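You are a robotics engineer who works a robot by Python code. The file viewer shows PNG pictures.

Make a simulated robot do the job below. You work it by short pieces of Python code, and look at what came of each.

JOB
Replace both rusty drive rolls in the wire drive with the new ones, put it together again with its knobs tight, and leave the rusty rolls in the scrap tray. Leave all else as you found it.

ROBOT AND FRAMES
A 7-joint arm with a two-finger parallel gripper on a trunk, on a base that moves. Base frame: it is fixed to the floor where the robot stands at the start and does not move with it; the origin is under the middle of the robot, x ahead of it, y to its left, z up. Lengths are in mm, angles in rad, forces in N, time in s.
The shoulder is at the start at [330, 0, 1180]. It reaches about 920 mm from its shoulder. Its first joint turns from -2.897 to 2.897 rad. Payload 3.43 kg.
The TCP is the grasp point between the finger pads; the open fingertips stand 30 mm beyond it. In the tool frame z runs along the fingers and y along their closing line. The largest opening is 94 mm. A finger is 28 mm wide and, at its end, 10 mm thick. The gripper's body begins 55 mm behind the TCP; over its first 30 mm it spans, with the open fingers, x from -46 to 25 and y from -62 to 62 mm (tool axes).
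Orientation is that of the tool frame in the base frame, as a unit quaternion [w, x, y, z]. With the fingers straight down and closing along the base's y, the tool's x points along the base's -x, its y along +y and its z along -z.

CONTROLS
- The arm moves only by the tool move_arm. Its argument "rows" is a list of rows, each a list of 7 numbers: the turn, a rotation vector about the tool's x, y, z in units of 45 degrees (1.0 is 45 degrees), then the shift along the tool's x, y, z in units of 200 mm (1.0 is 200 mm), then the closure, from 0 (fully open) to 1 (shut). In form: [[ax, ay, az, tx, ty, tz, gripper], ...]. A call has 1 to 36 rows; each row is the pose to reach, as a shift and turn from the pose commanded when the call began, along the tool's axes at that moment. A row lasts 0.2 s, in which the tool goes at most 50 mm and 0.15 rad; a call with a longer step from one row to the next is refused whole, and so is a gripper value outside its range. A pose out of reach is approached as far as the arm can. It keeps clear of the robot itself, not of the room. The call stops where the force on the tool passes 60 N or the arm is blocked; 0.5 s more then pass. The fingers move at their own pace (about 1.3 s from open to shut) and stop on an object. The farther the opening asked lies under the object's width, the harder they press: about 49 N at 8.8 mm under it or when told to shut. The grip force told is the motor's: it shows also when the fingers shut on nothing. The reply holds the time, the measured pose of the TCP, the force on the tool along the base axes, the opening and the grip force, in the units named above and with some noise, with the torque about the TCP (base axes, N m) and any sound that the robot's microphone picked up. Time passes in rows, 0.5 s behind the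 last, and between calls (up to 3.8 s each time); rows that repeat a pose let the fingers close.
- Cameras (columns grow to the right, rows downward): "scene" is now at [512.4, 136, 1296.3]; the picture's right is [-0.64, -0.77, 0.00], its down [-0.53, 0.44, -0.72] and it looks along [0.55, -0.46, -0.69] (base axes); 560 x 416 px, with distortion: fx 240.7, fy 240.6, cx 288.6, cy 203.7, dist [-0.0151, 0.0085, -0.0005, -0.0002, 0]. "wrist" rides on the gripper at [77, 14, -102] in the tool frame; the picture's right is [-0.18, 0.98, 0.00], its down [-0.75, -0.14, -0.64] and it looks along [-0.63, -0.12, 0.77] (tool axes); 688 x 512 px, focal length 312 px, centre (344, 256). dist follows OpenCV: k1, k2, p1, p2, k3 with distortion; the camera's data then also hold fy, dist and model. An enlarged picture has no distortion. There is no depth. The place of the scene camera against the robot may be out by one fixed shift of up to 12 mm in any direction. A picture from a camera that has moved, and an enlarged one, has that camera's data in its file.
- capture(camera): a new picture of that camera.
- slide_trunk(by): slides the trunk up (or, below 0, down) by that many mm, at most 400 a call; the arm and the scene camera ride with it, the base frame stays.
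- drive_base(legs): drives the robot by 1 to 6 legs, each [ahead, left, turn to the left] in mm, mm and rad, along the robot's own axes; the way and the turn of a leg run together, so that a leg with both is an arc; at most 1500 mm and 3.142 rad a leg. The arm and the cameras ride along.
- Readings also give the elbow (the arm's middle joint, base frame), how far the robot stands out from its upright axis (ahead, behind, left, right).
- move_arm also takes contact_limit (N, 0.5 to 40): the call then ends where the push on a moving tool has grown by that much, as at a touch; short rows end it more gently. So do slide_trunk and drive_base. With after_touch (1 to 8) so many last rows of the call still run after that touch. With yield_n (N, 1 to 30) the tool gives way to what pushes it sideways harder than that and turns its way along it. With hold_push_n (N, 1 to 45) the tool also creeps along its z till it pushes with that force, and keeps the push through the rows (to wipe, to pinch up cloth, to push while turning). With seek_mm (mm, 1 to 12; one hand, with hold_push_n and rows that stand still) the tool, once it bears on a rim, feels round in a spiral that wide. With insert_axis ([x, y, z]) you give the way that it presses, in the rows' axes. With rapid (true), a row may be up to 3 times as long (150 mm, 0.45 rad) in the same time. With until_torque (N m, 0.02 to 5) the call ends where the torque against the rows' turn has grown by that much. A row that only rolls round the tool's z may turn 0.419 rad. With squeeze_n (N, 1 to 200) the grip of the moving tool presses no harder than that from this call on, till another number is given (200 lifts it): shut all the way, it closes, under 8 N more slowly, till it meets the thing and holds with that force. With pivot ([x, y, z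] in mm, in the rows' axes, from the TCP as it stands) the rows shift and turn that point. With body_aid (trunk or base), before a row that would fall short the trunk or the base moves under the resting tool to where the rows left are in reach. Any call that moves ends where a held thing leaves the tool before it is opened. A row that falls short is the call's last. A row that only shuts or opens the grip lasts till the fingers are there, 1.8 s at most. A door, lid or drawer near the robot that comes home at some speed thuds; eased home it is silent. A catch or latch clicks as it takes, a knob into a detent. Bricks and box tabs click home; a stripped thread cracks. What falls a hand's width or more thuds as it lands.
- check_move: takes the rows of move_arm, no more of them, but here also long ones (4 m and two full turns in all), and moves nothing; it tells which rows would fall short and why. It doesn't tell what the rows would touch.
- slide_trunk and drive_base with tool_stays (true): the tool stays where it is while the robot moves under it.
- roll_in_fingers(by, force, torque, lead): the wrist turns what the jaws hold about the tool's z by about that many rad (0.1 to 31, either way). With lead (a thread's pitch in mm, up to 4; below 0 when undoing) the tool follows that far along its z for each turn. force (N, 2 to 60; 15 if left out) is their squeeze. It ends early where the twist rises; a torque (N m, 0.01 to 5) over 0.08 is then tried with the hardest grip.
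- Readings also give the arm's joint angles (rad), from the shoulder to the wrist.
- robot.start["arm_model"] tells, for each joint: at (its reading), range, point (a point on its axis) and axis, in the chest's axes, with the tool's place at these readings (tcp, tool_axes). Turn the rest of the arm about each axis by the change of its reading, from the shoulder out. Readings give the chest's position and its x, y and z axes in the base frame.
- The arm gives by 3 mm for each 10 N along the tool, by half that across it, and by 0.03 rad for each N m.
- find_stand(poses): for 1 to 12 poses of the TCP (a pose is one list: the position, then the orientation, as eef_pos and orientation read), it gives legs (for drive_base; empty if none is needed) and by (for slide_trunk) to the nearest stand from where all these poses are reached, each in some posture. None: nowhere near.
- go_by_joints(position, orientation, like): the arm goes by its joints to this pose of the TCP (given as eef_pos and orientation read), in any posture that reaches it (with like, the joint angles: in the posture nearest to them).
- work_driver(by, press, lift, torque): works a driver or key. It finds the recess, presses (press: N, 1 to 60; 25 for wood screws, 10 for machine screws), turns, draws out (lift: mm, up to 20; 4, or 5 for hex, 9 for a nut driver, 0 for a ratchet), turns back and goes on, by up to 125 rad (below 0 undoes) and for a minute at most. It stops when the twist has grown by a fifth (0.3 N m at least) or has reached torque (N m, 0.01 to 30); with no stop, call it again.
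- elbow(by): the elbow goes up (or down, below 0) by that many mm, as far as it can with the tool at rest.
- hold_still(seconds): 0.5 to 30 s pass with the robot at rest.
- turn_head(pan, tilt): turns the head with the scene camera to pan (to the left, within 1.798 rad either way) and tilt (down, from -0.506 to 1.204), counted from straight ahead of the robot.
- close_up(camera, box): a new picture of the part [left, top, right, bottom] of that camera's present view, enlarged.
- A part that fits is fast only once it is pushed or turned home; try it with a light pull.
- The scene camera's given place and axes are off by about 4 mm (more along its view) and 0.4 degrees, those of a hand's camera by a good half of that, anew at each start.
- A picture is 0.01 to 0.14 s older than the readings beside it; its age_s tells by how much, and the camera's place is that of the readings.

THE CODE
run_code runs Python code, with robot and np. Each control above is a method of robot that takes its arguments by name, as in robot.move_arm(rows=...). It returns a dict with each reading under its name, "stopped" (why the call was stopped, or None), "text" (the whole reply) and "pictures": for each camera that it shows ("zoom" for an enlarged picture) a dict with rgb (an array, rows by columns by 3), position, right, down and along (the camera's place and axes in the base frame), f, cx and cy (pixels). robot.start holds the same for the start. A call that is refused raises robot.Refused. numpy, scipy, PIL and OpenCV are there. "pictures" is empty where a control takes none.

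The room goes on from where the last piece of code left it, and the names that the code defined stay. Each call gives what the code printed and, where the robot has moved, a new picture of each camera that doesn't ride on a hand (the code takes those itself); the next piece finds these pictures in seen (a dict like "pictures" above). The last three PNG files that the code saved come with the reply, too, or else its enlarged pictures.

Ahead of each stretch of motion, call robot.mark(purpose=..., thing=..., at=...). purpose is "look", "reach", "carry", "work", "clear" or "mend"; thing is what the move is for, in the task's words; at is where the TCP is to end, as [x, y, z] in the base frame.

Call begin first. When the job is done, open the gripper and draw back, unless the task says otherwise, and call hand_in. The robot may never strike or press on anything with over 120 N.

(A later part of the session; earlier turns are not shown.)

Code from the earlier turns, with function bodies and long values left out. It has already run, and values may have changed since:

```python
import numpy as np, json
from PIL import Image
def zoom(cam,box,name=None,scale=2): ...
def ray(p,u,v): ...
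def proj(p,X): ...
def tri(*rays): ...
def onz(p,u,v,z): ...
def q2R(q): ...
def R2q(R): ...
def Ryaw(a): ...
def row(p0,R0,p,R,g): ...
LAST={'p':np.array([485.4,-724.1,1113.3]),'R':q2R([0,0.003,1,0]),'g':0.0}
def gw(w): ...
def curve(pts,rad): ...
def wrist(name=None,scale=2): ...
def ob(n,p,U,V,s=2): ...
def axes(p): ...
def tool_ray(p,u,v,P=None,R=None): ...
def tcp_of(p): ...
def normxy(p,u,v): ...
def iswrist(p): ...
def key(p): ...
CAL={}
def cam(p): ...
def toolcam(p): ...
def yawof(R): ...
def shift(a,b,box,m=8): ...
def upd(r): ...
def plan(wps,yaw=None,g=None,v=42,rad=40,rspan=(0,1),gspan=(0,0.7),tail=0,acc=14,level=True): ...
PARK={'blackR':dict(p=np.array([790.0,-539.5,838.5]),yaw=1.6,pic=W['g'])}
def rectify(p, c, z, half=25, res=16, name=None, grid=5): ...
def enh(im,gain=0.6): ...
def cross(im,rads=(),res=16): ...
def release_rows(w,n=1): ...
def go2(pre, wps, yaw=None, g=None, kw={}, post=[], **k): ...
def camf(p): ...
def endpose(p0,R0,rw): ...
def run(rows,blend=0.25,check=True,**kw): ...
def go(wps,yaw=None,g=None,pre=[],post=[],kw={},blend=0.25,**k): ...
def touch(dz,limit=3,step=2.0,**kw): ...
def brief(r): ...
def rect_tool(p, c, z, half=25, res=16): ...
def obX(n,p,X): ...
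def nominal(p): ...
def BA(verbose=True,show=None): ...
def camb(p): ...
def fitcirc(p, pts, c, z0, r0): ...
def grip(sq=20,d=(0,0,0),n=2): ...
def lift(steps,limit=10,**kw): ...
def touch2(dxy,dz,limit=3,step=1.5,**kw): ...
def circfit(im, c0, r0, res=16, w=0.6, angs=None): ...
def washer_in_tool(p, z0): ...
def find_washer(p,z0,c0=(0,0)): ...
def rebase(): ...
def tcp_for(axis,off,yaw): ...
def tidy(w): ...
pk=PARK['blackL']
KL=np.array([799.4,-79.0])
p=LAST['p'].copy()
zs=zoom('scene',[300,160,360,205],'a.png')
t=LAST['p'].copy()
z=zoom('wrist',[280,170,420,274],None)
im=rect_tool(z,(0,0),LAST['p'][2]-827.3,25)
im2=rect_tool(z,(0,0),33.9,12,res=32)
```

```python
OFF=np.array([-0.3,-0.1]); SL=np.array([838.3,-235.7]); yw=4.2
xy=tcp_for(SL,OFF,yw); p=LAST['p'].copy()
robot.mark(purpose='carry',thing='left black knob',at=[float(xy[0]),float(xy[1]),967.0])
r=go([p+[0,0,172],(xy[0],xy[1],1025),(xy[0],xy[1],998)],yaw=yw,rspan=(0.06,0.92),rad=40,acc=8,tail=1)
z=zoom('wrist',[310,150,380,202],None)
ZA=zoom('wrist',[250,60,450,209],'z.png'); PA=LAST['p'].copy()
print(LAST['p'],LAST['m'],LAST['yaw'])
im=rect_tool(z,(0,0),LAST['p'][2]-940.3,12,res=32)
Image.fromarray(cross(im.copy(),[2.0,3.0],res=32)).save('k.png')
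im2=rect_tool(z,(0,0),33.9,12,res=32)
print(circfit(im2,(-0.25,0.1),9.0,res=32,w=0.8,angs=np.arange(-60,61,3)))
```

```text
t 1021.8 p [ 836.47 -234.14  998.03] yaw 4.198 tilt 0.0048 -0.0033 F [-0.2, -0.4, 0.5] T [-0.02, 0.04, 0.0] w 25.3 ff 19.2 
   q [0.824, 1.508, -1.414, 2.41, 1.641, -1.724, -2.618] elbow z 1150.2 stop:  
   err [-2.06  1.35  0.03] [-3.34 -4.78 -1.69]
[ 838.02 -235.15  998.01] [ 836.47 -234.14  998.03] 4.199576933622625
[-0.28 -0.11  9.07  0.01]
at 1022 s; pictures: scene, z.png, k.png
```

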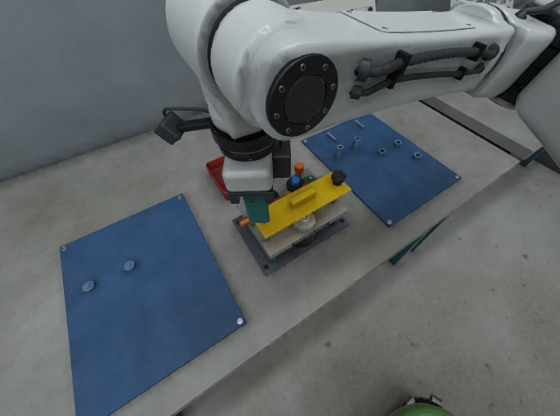

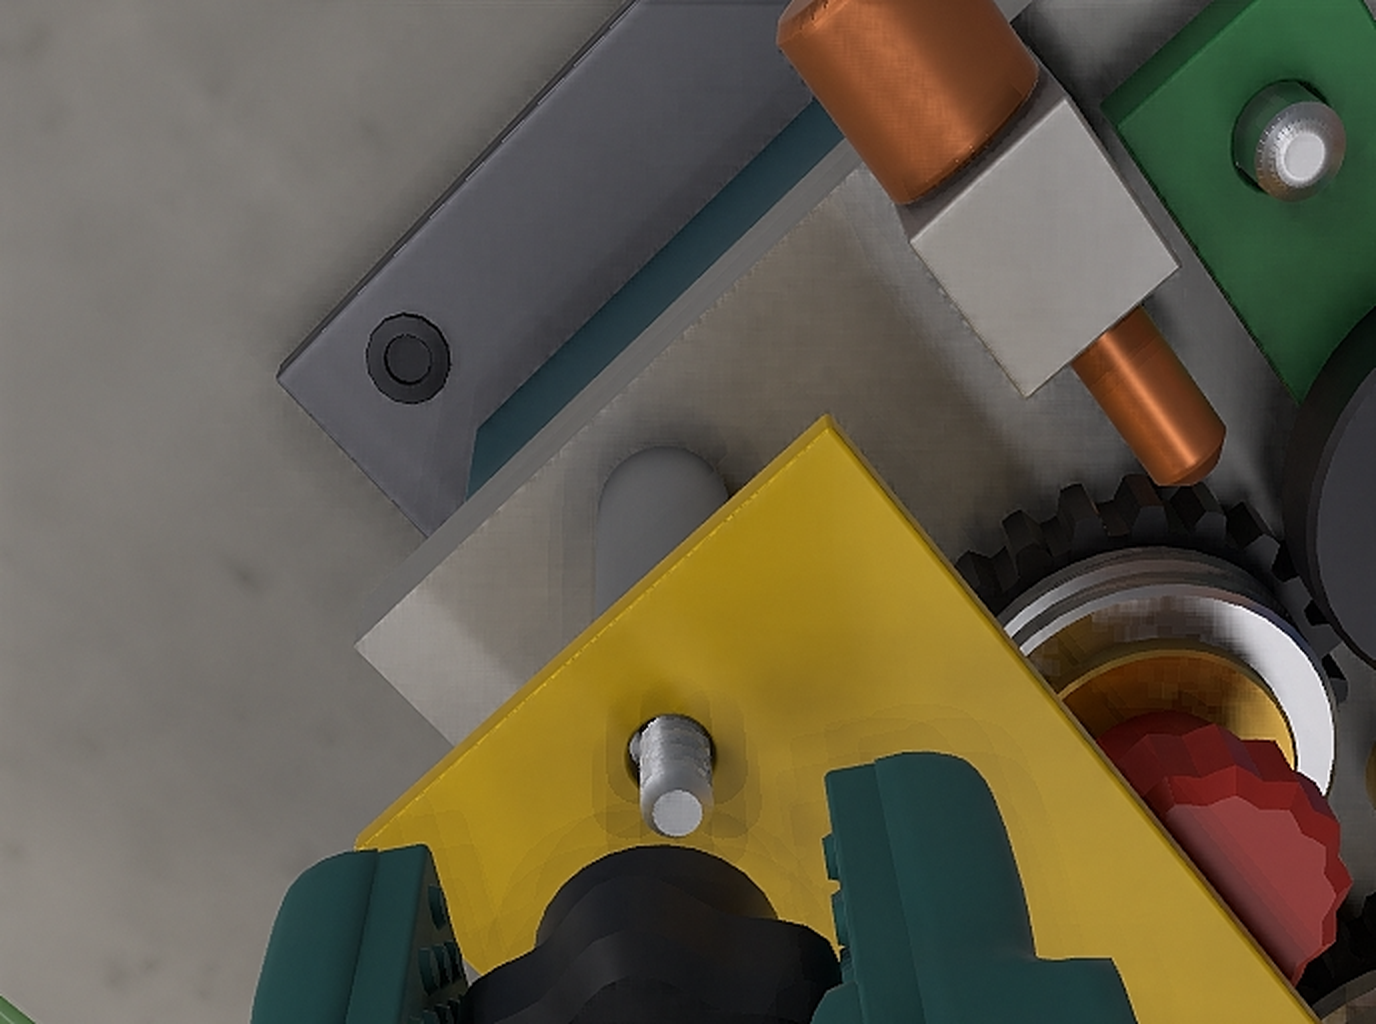

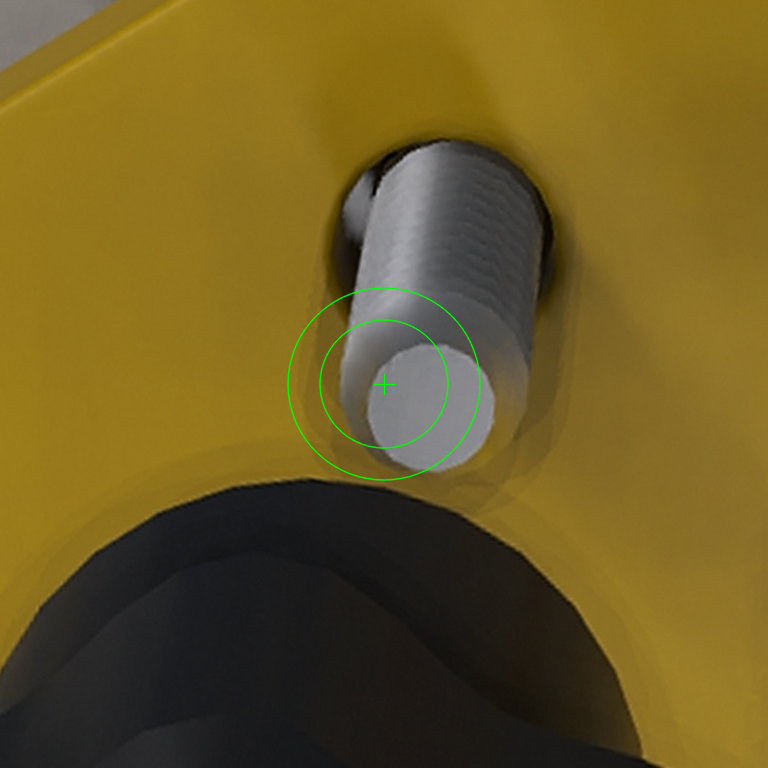

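```python
print(circfit(im,(-0.73,1.47),2.0,res=32,w=0.4))
d=LAST['R'].apply([-0.45,1.58,0]); print(d)
t=LAST['p']+0.5*np.array([d[0],d[1],0]); t[2]=977.5
r=go([t],acc=4,v=8,tail=1,level=False)
ZB=zoom('wrist',[250,60,450,209],'z.png'); PB=LAST['p'].copy()
A=rect_tool(ZA,(15,0),PA[2]-928.2,35,res=12); B=rect_tool(ZB,(15,0),PB[2]-928.2,35,res=12)
Image.fromarray(np.hstack([A,B])).save('k.png'); print(PA,PB)
```

```text
[-0.75  1.47  1.98  0.  ]
[ 1.16 -1.17  0.  ]
t 1022.9 p [ 838.21 -236.39  977.59] yaw 4.199 tilt 0.0037 -0.0038 F [-0.5, -0.2, -0.2] T [-0.03, -0.05, 0.0] w 25.3 ff 18.8 
   q [0.833, 1.475, -1.468, 2.412, 1.58, -1.714, -2.627] elbow z 1134.4 stop:  
   err [-0.39 -0.66  0.09] [-2.92 -2.49 -0.98]
[ 838.02 -235.15  998.01] [ 838.5  -235.9   977.52]
at 1023 s; pictures: scene, z.png, k.png
```

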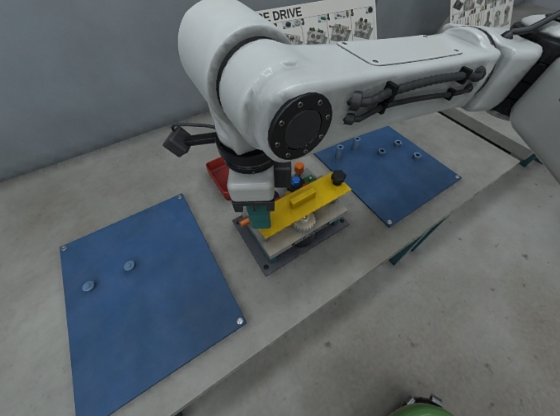

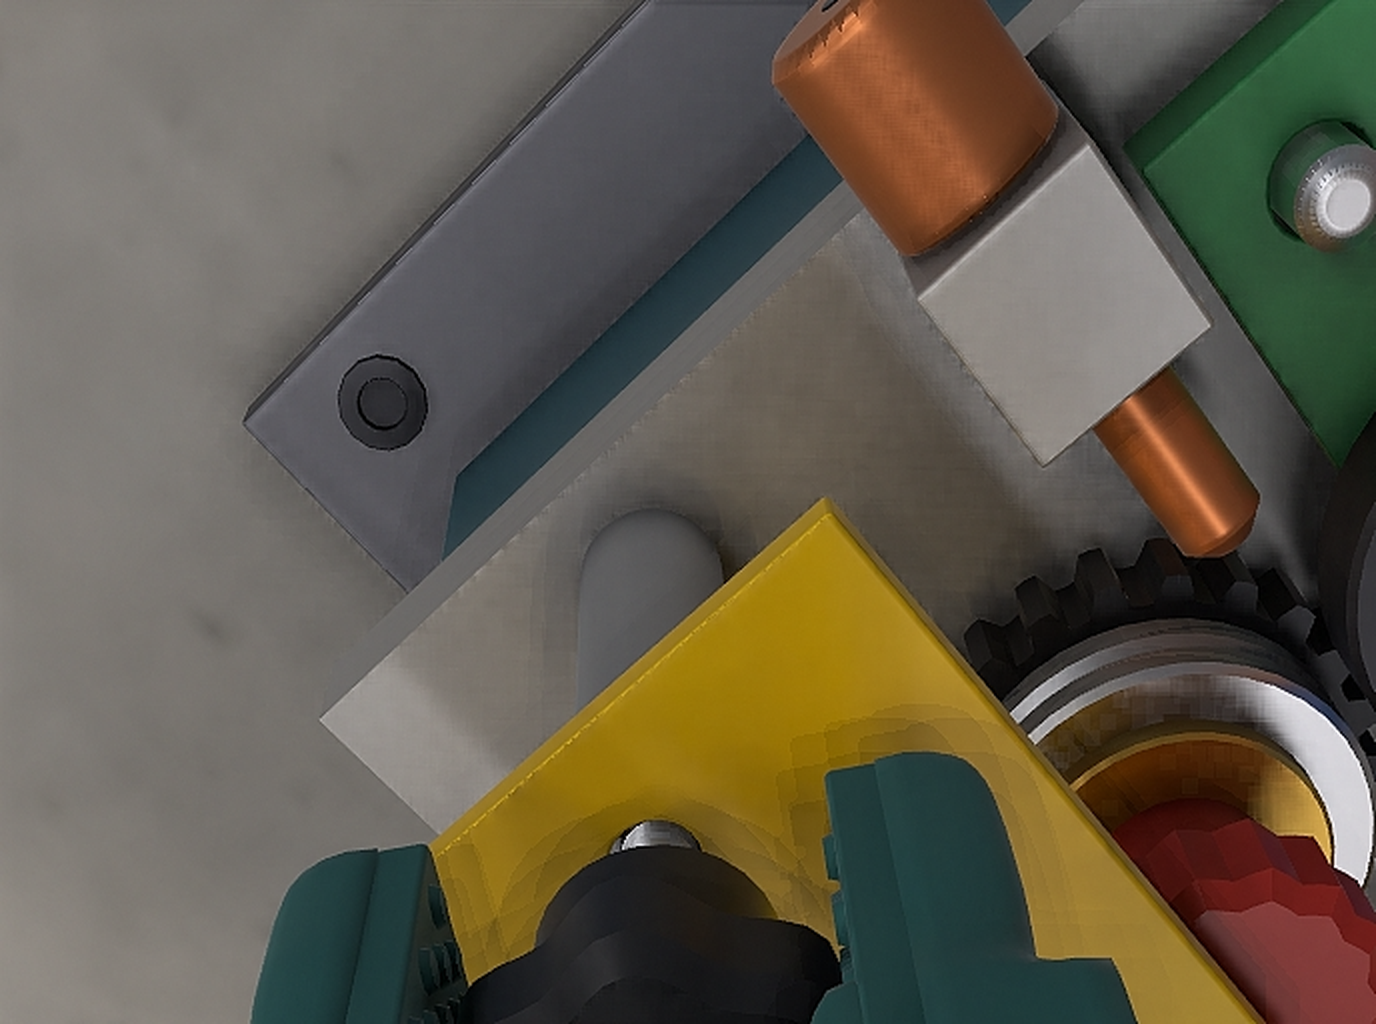

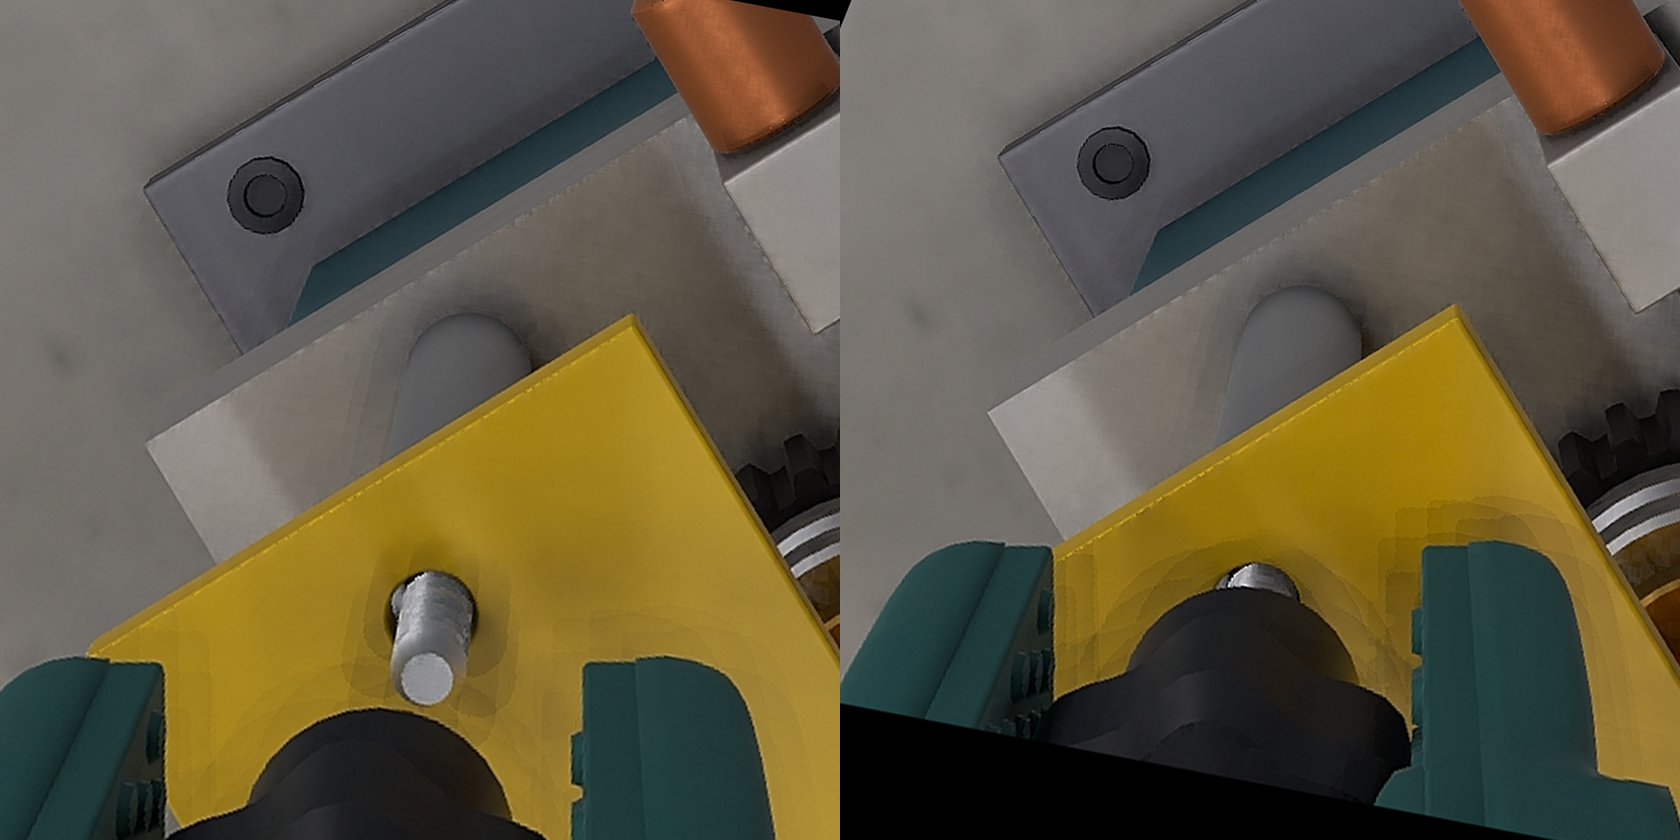

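```python
d=LAST['R'].apply([0.2,0.0,0]); p=LAST['p'].copy()
rows=[row(p,LAST['R'],p+[d[0]*min(1,(i+1)/2),d[1]*min(1,(i+1)/2),-1.5*(i+1)],LAST['R'],1.0) for i in range(10)]
r=run(rows,check=False,contact_limit=4)
ZC=zoom('wrist',[250,60,450,209],'z.png'); print(LAST['p'])
```

```text
t 1024.6 p [ 838.55 -235.71  972.19] yaw 4.198 tilt 0.0030 -0.0027 F [-0.6, -0.2, 0.3] T [0.0, 0.06, 0.0] w 25.3 ff 18.8 
   q [0.834, 1.475, -1.487, 2.409, 1.566, -1.7, -2.632] elbow z 1134.7 stop: stopped in row 6: the force on the tool changed by as much as was asked; the commanded pose now lies on the row's line, as far along as the tool got 
[ 838.55 -235.71  972.19]
at 1025 s; pictures: scene, z.png
```

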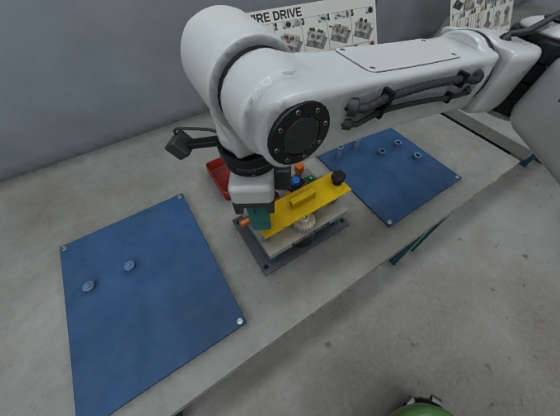

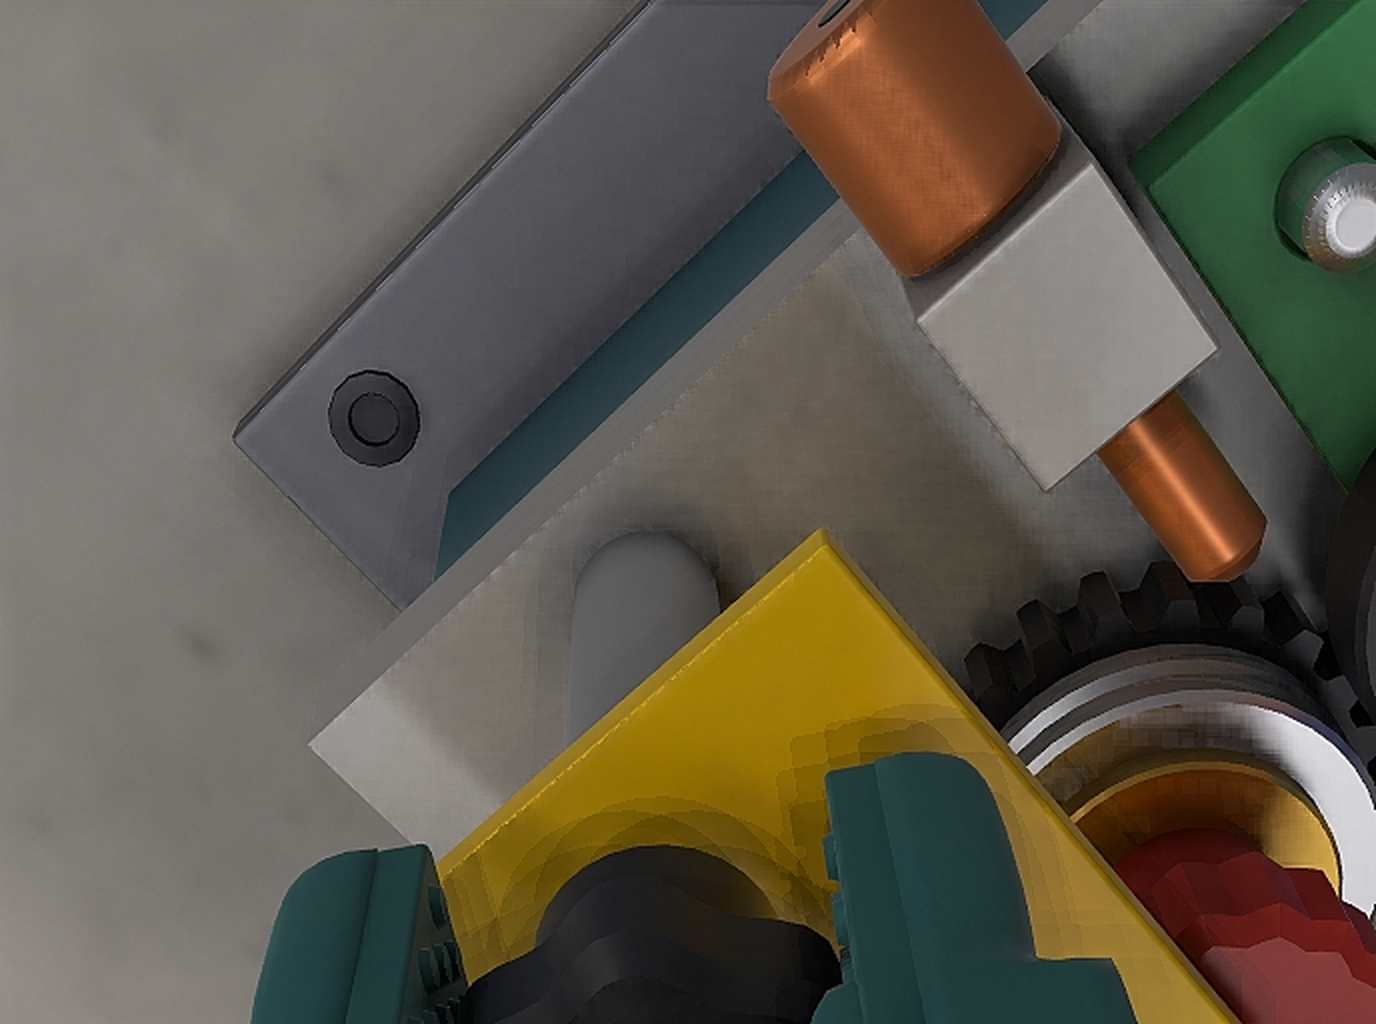

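```python
PC=LAST['p'].copy()
def corner(Z,P,zz=None):
    im=rect_tool(Z,(22,15),(P[2] if zz is None else zz)-928.2,8,res=48); return im
Image.fromarray(np.hstack([cross(corner(ZA,PA)),cross(corner(ZB,PB)),cross(corner(ZC,PC))])).save('k.png')
# fit the tool's motion between pictures from tracked features at known heights
def pix(Z,u,v):  # u,v in the doubled zoom picture -> ray in the tool frame
    t=toolcam(Z); d=np.array([(u/2-Z['cx'])/Z['f'],(v/2-Z['cy'])/Z['f'],1.0])@axes(t).T if False else t['right']*(u/2-Z['cx'])/Z['f']+t['down']*(v/2-Z['cy'])/Z['f']+t['along']
    return t['position'],d
def onplane(Z,u,v,zt):
    o,d=pix(Z,u,v); return (o+d*(zt-o[2])/d[2])[:2]
pts={'A':[(828,414),(356,647),(408,358),(1028,397),(277,376)],'B':[(827,497),(320,719),(382,403),(1043,466),(244,422)],'C':[(822,529),(309,744),(373,418),(1046,491),(233,438)]}
hs=[925.2,869.4,806.1,890,805.2]
for nm,Z,P in(('A',ZA,PA),('B',ZB,PB),('C',ZC,PC)):
    print(nm,[np.round(onplane(Z,u,v,P[2]-h),2) for (u,v),h in zip(pts[nm],hs)])
```

```text
A [array([22.94, 17.9 ]), array([ -8.71, -34.95]), array([  3.67, -31.09]), array([10.23, 37.49]), array([  4.5 , -48.54])]
B [array([23.62, 16.5 ]), array([ -7.81, -36.4 ]), array([  4.33, -32.46]), array([10.75, 35.95]), array([  5.1 , -49.83])]
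C [array([23.36, 15.75]), array([ -8.02, -36.99]), array([  4.27, -33.08]), array([10.49, 35.4 ]), array([  4.96, -50.48])]
at 1025 s; pictures: none, as the robot has not moved
```

```python
d=LAST['R'].apply([0.0,-0.6,0]); p=LAST['p'].copy()
rows=[row(p,LAST['R'],p+[d[0],d[1],-dz],LAST['R'],1.0) for dz in (0.2,1.2,2.4,3.6,4.8,6,7.2,8.4)]
r=run(rows,check=False,contact_limit=5)
ZD=zoom('wrist',[250,60,450,209],'z.png'); print(LAST['p'])
```

```text
t 1027.0 p [ 837.77 -236.13  965.11] yaw 4.198 tilt 0.0033 -0.0030 F [-0.7, -1.1, 1.7] T [0.05, 0.02, -0.02] w 25.3 ff 18.2 
   q [0.836, 1.464, -1.503, 2.412, 1.546, -1.696, -2.632] elbow z 1132.1 stop: stopped in row 8: the force on the tool changed by as much as was asked; the commanded pose now lies on the row's line, as far along as the tool got 
[ 837.77 -236.13  965.11]
at 1027 s; pictures: scene, z.png
```

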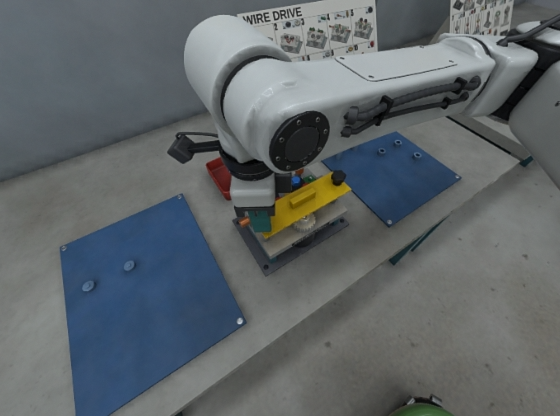

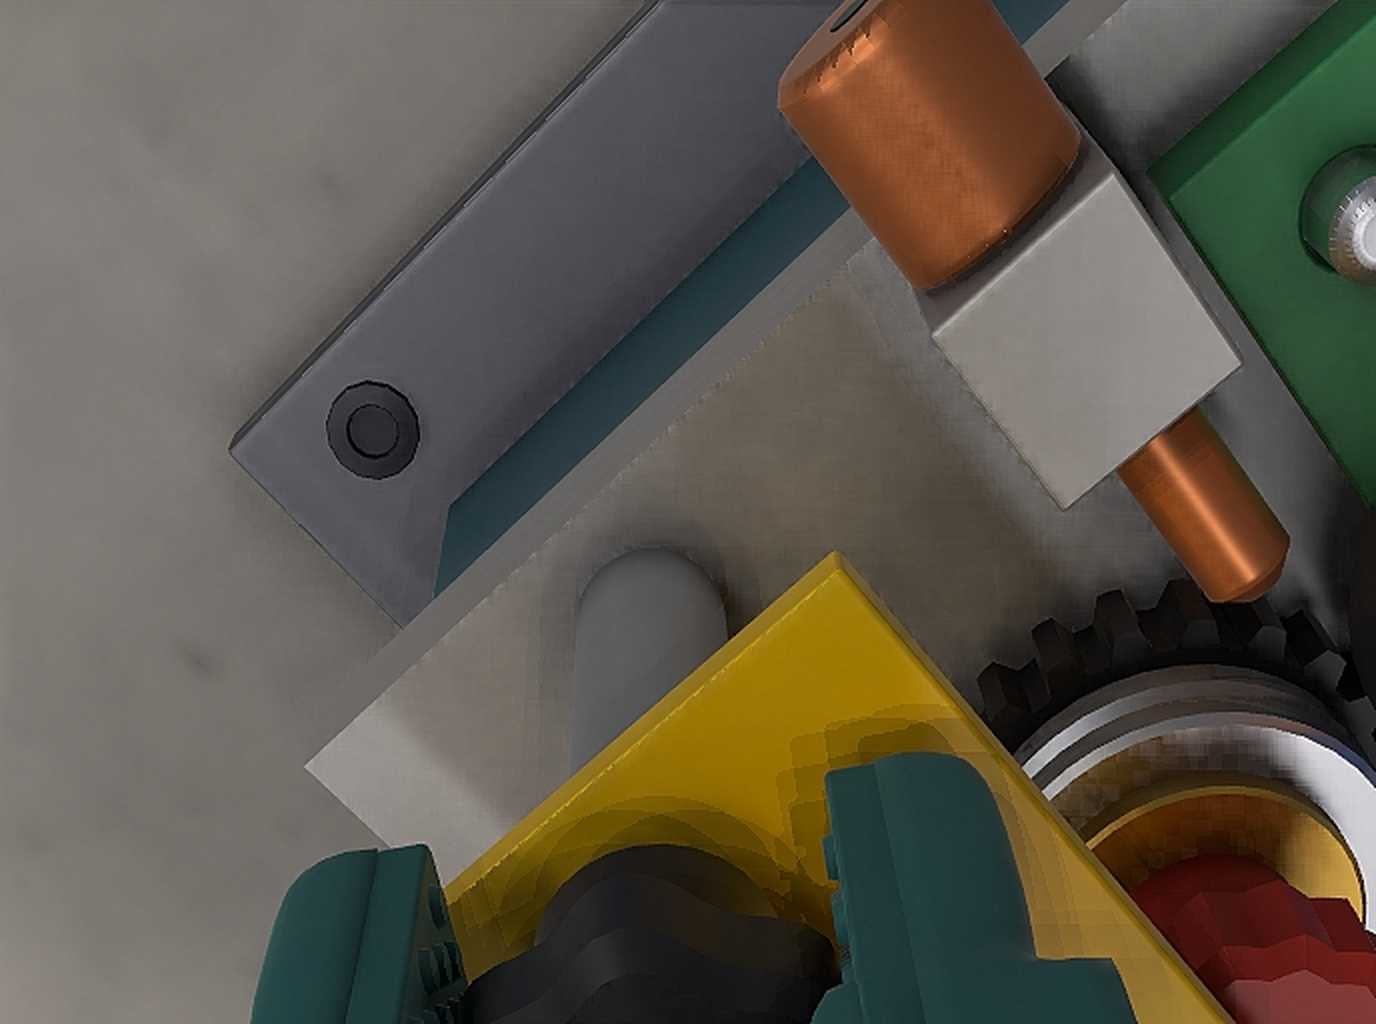

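```python
robot.mark(purpose='work',thing='left black knob',at=[838.3,-235.7,962.0])
r=upd(robot.roll_in_fingers(by=31,force=20,torque=0.45,lead=1.0)); brief(r); print(r['text'])
LAST['g']=gw(r['gripper_width'])
z=zoom('wrist',[280,150,420,254],'z.png')
zoom('scene',[235,160,355,249],'a.png')
```

```text
t 1088.4 p [ 838.11 -236.09  962.48] yaw -1.035 tilt 0.0013 0.0066 F [0.8, -0.8, 0.4] T [0.02, -0.02, -0.02] w 39.4 ff 0.1 
   q [0.796, 1.166, -1.346, 2.409, 1.445, -2.009, 2.569] elbow z 1029.6 stop:  {'mean force': [-0.37, -0.24, -0.53], 'fingers rolled': 20.944, 'strokes': 7}
clock: 1088.4
eef_pos: [838.0, -236.1, 962.6]
orientation: [-0.001, 0.495, 0.869, 0.003]
ft_force: [0.8, -0.8, 0.4]
mean force: [-0.37, -0.24, -0.53]
torque: [0.02, -0.02, -0.02]
gripper_width: 39.4
finger_force: 0.1
joint angles: [0.796, 1.166, -1.346, 2.409, 1.445, -2.009, 2.569]
elbow: [725.9, -533.4, 1029.6]
trunk travel left (down, up): [-363.0, 247.0]
robot x, y, heading: [128.4, -309.9, -0.006]
stands out: [763.0, 450.0, 347.0, 348.0]
chest position: [459.6, -311.6, 1167.5]
chest axes: [[1.0, -0.0045, -0.0002], [0.0045, 1.0, 0.0], [0.0002, 0.0, 1.0]]
head pan, tilt: [-0.552, 0.948]
fingers rolled: 20.944
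strokes: 7
at 1088 s; pictures: scene, z.png, a.png
```

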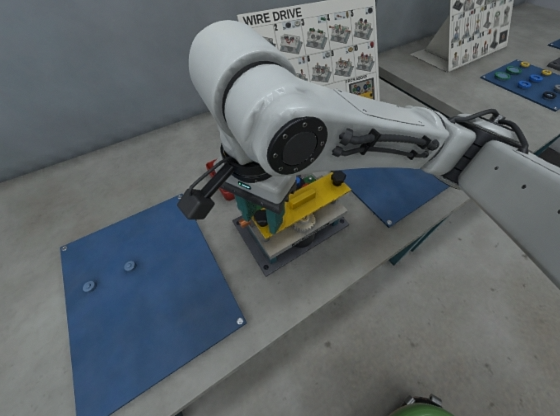

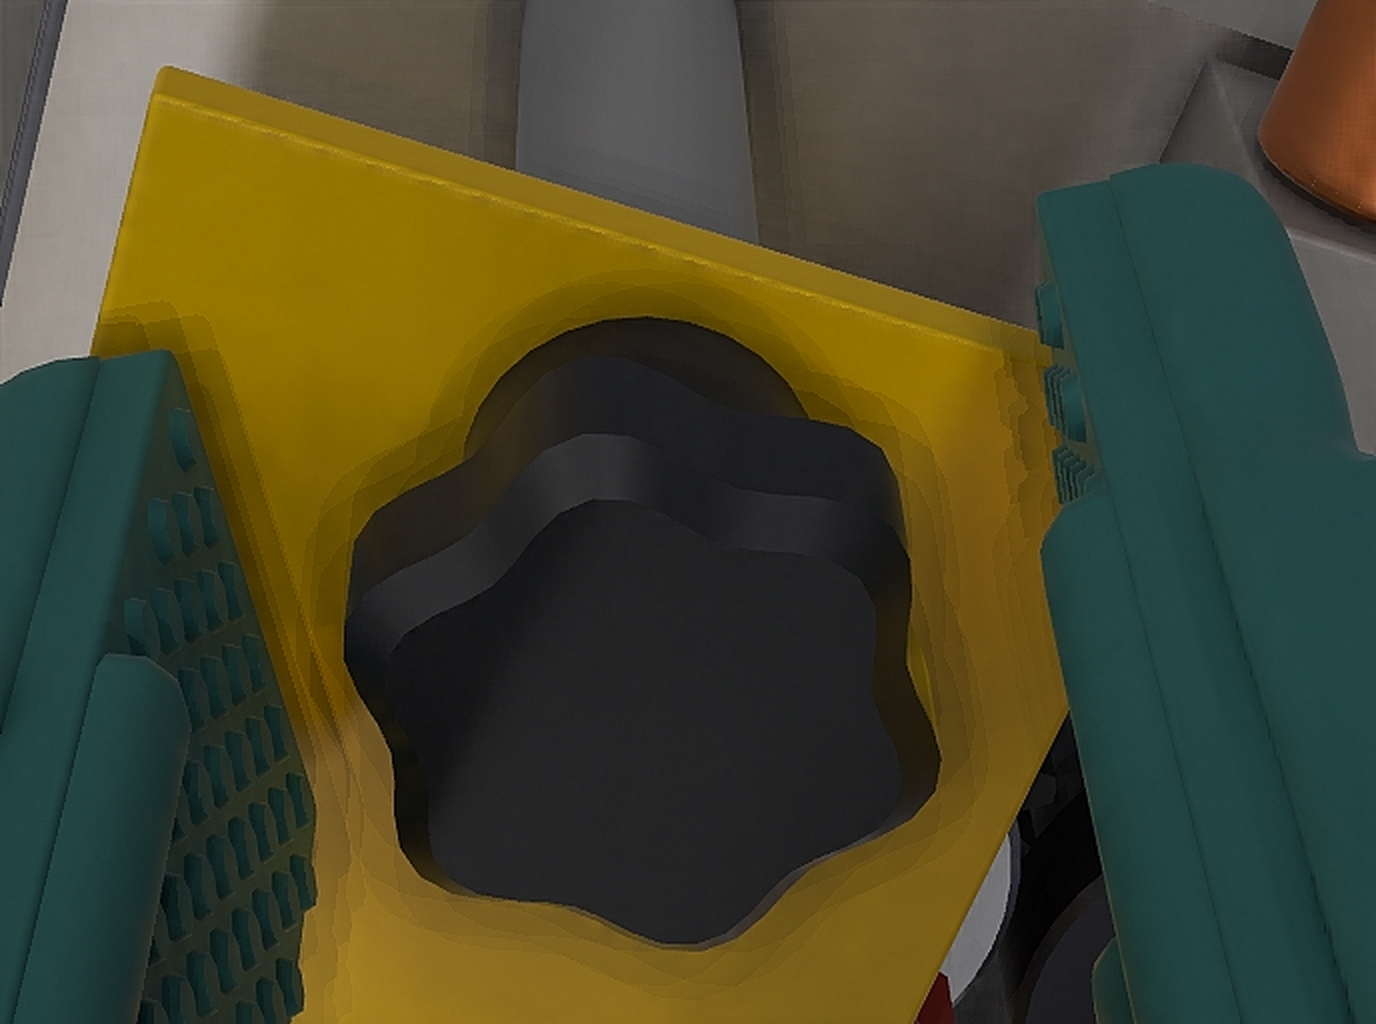

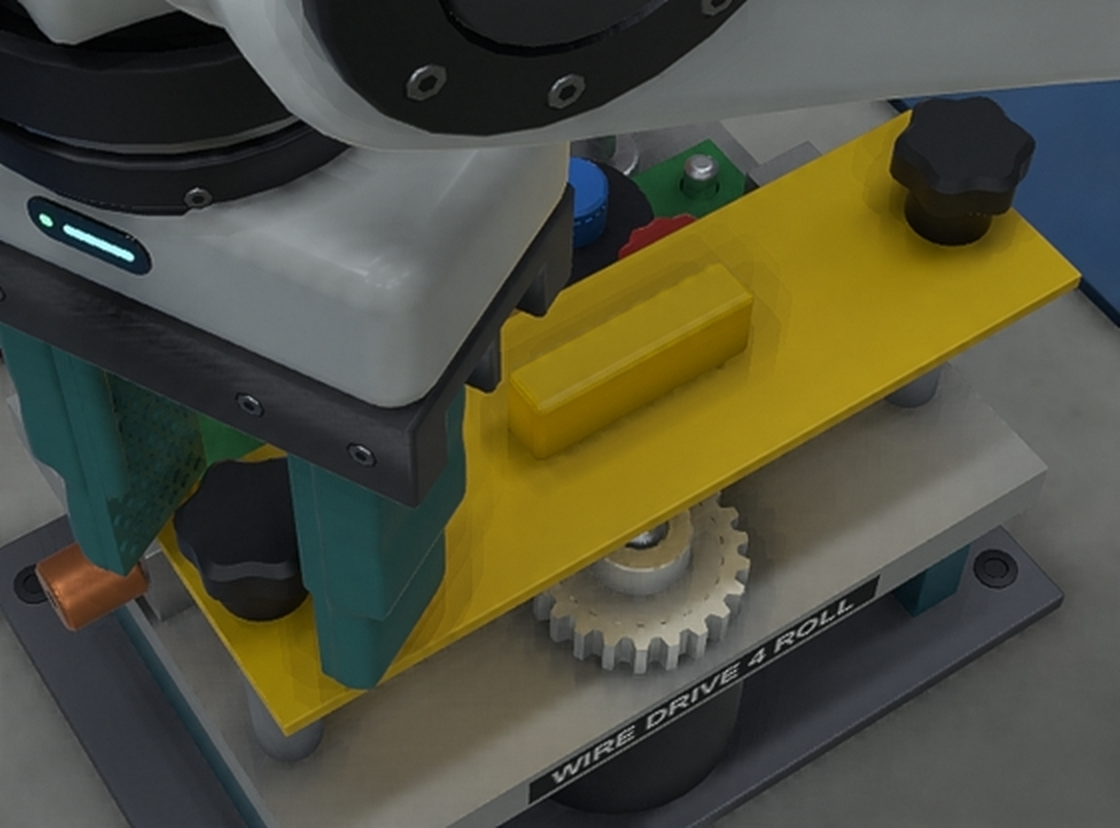

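```python
tidy(22)
r=upd(robot.roll_in_fingers(by=15,force=20,torque=0.45,lead=1.0)); brief(r); print(r['text'])
LAST['g']=gw(r['gripper_width'])
z=zoom('wrist',[280,150,420,254],'z.png')
zoom('scene',[235,160,355,249],'a.png')
```

```text
t 1090.0 p [ 838.   -235.9   962.26] yaw -1.035 tilt 0.0010 0.0063 F [-0.9, 0.0, -0.9] T [0.0, 0.0, 0.01] w 39.4 ff 0.1 
   q [0.84, 1.716, -1.649, 2.41, 1.607, -1.403, 2.594] elbow z 1219.4 stop:  
t 1135.3 p [ 838.33 -234.63  960.57] yaw 0.612 tilt -0.0075 0.0054 F [-0.1, 0.5, 0.5] T [-0.01, 0.02, 0.01] w 39.8 ff 0.0 
   q [0.824, 1.323, -1.442, 2.403, 1.503, -1.834, 0.939] elbow z 1084.2 stop: the twist at the wrist rose to the torque asked for {'mean force': [-0.19, -0.06, 0.05], 'fingers rolled': 7.679, 'strokes': 5}
clock: 1135.3
eef_pos: [838.6, -234.5, 960.3]
orientation: [-0.003, -0.301, 0.954, 0.003]
ft_force: [-0.1, 0.5, 0.5]
mean force: [-0.19, -0.06, 0.05]
torque: [-0.01, 0.02, 0.01]
gripper_width: 39.8
finger_force: 0.0
joint angles: [0.824, 1.323, -1.442, 2.403, 1.503, -1.834, 0.939]
elbow: [732.8, -548.6, 1084.2]
trunk travel left (down, up): [-363.0, 247.0]
robot x, y, heading: [128.4, -309.9, -0.006]
stands out: [758.0, 450.0, 347.0, 348.0]
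chest position: [460.1, -310.5, 1168.7]
chest axes: [[1.0, -0.0045, -0.0002], [0.0045, 1.0, 0.0], [0.0002, 0.0, 1.0]]
head pan, tilt: [-0.552, 0.948]
fingers rolled: 7.679
strokes: 5
stopped: the twist at the wrist rose to the torque asked for
at 1135 s; pictures: scene, z.png, a.png
```

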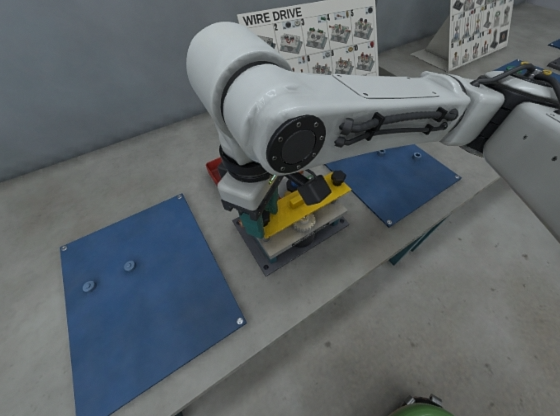

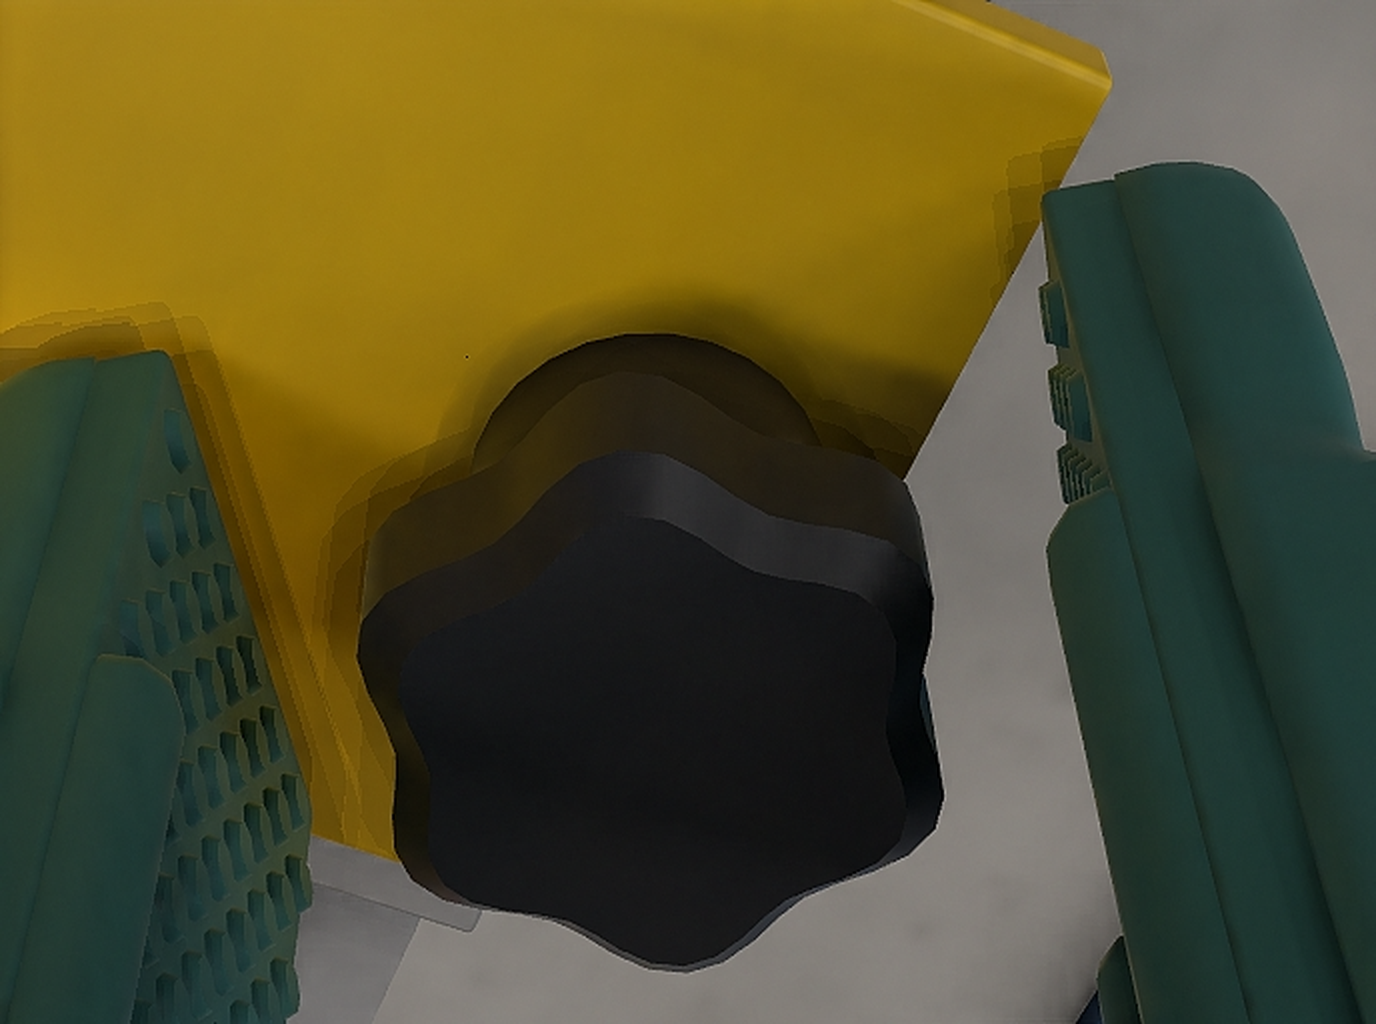

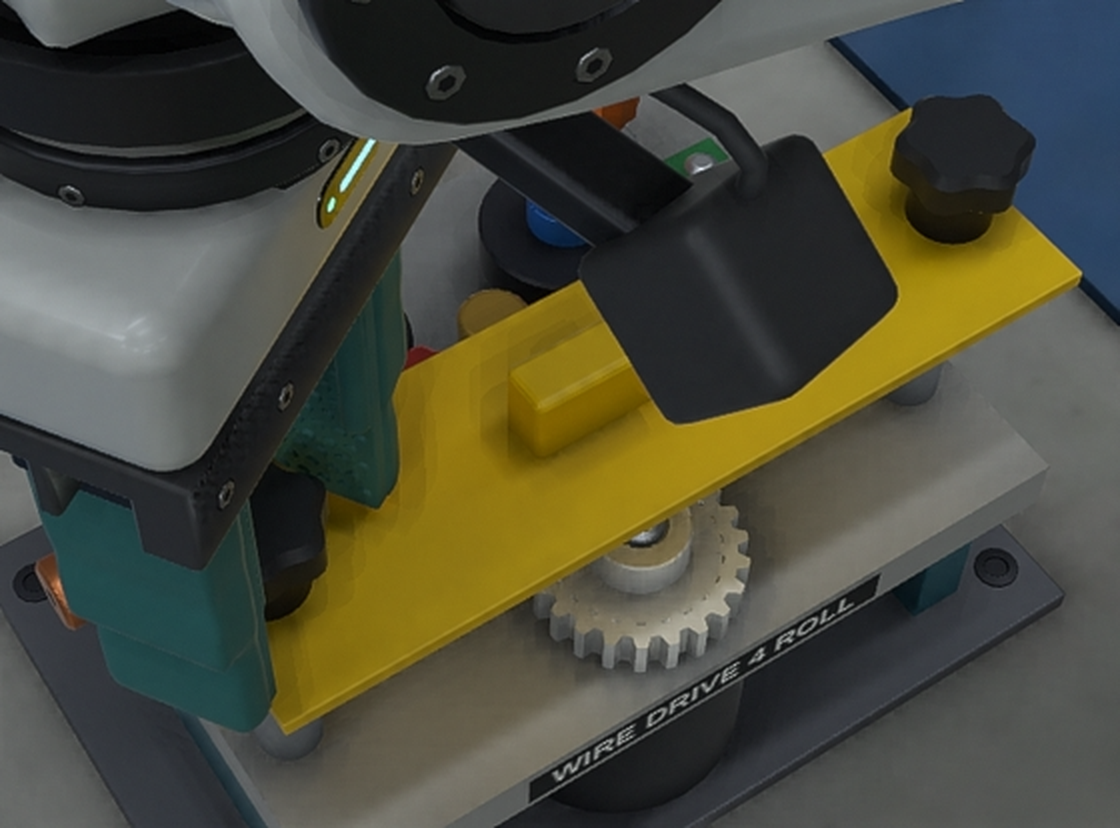

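```python
p=LAST['p'].copy()
robot.mark(purpose='clear',thing='wire drive',at=[790.0,-540.0,1070.0])
r=go([p+[0,0,75],(790,-540,1070)],g=0.0,gspan=(0.1,0.8),rad=45,acc=8,tail=1)
zs=zoom('scene',[235,160,355,249],'a.png')
zl=zoom('scene',[245,195,285,225],None); zr=zoom('scene',[318,165,358,195],None)
L=cross(enh(rectify(camf(zl),CAL['X']['knobL'][:2],950.9,25)),[12.1]); Rr=cross(enh(rectify(camf(zr),CAL['X']['knobR'][:2],950.9,25)),[12.1])
Image.fromarray(np.hstack([L,Rr])).save('k.png')
s=robot.capture(camera='scene')['pictures']['scene']
Image.fromarray(s['rgb']).resize((1400,1040),Image.LANCZOS).save('s.png')
```

```text
t 1138.6 p [ 790.13 -540.68 1070.91] yaw 0.611 tilt 0.0012 0.0036 F [0.3, 0.8, 0.0] T [0.02, 0.02, -0.04] w 93.8 ff 0.1 
   q [1.606, 1.672, -1.279, 2.302, 1.845, -1.714, 0.115] elbow z 1218.1 stop:  
   err [ 0.13 -0.68  0.91] [ 3.62 -1.24 -0.45]
at 1139 s; pictures: scene, a.png, k.png, s.png
```

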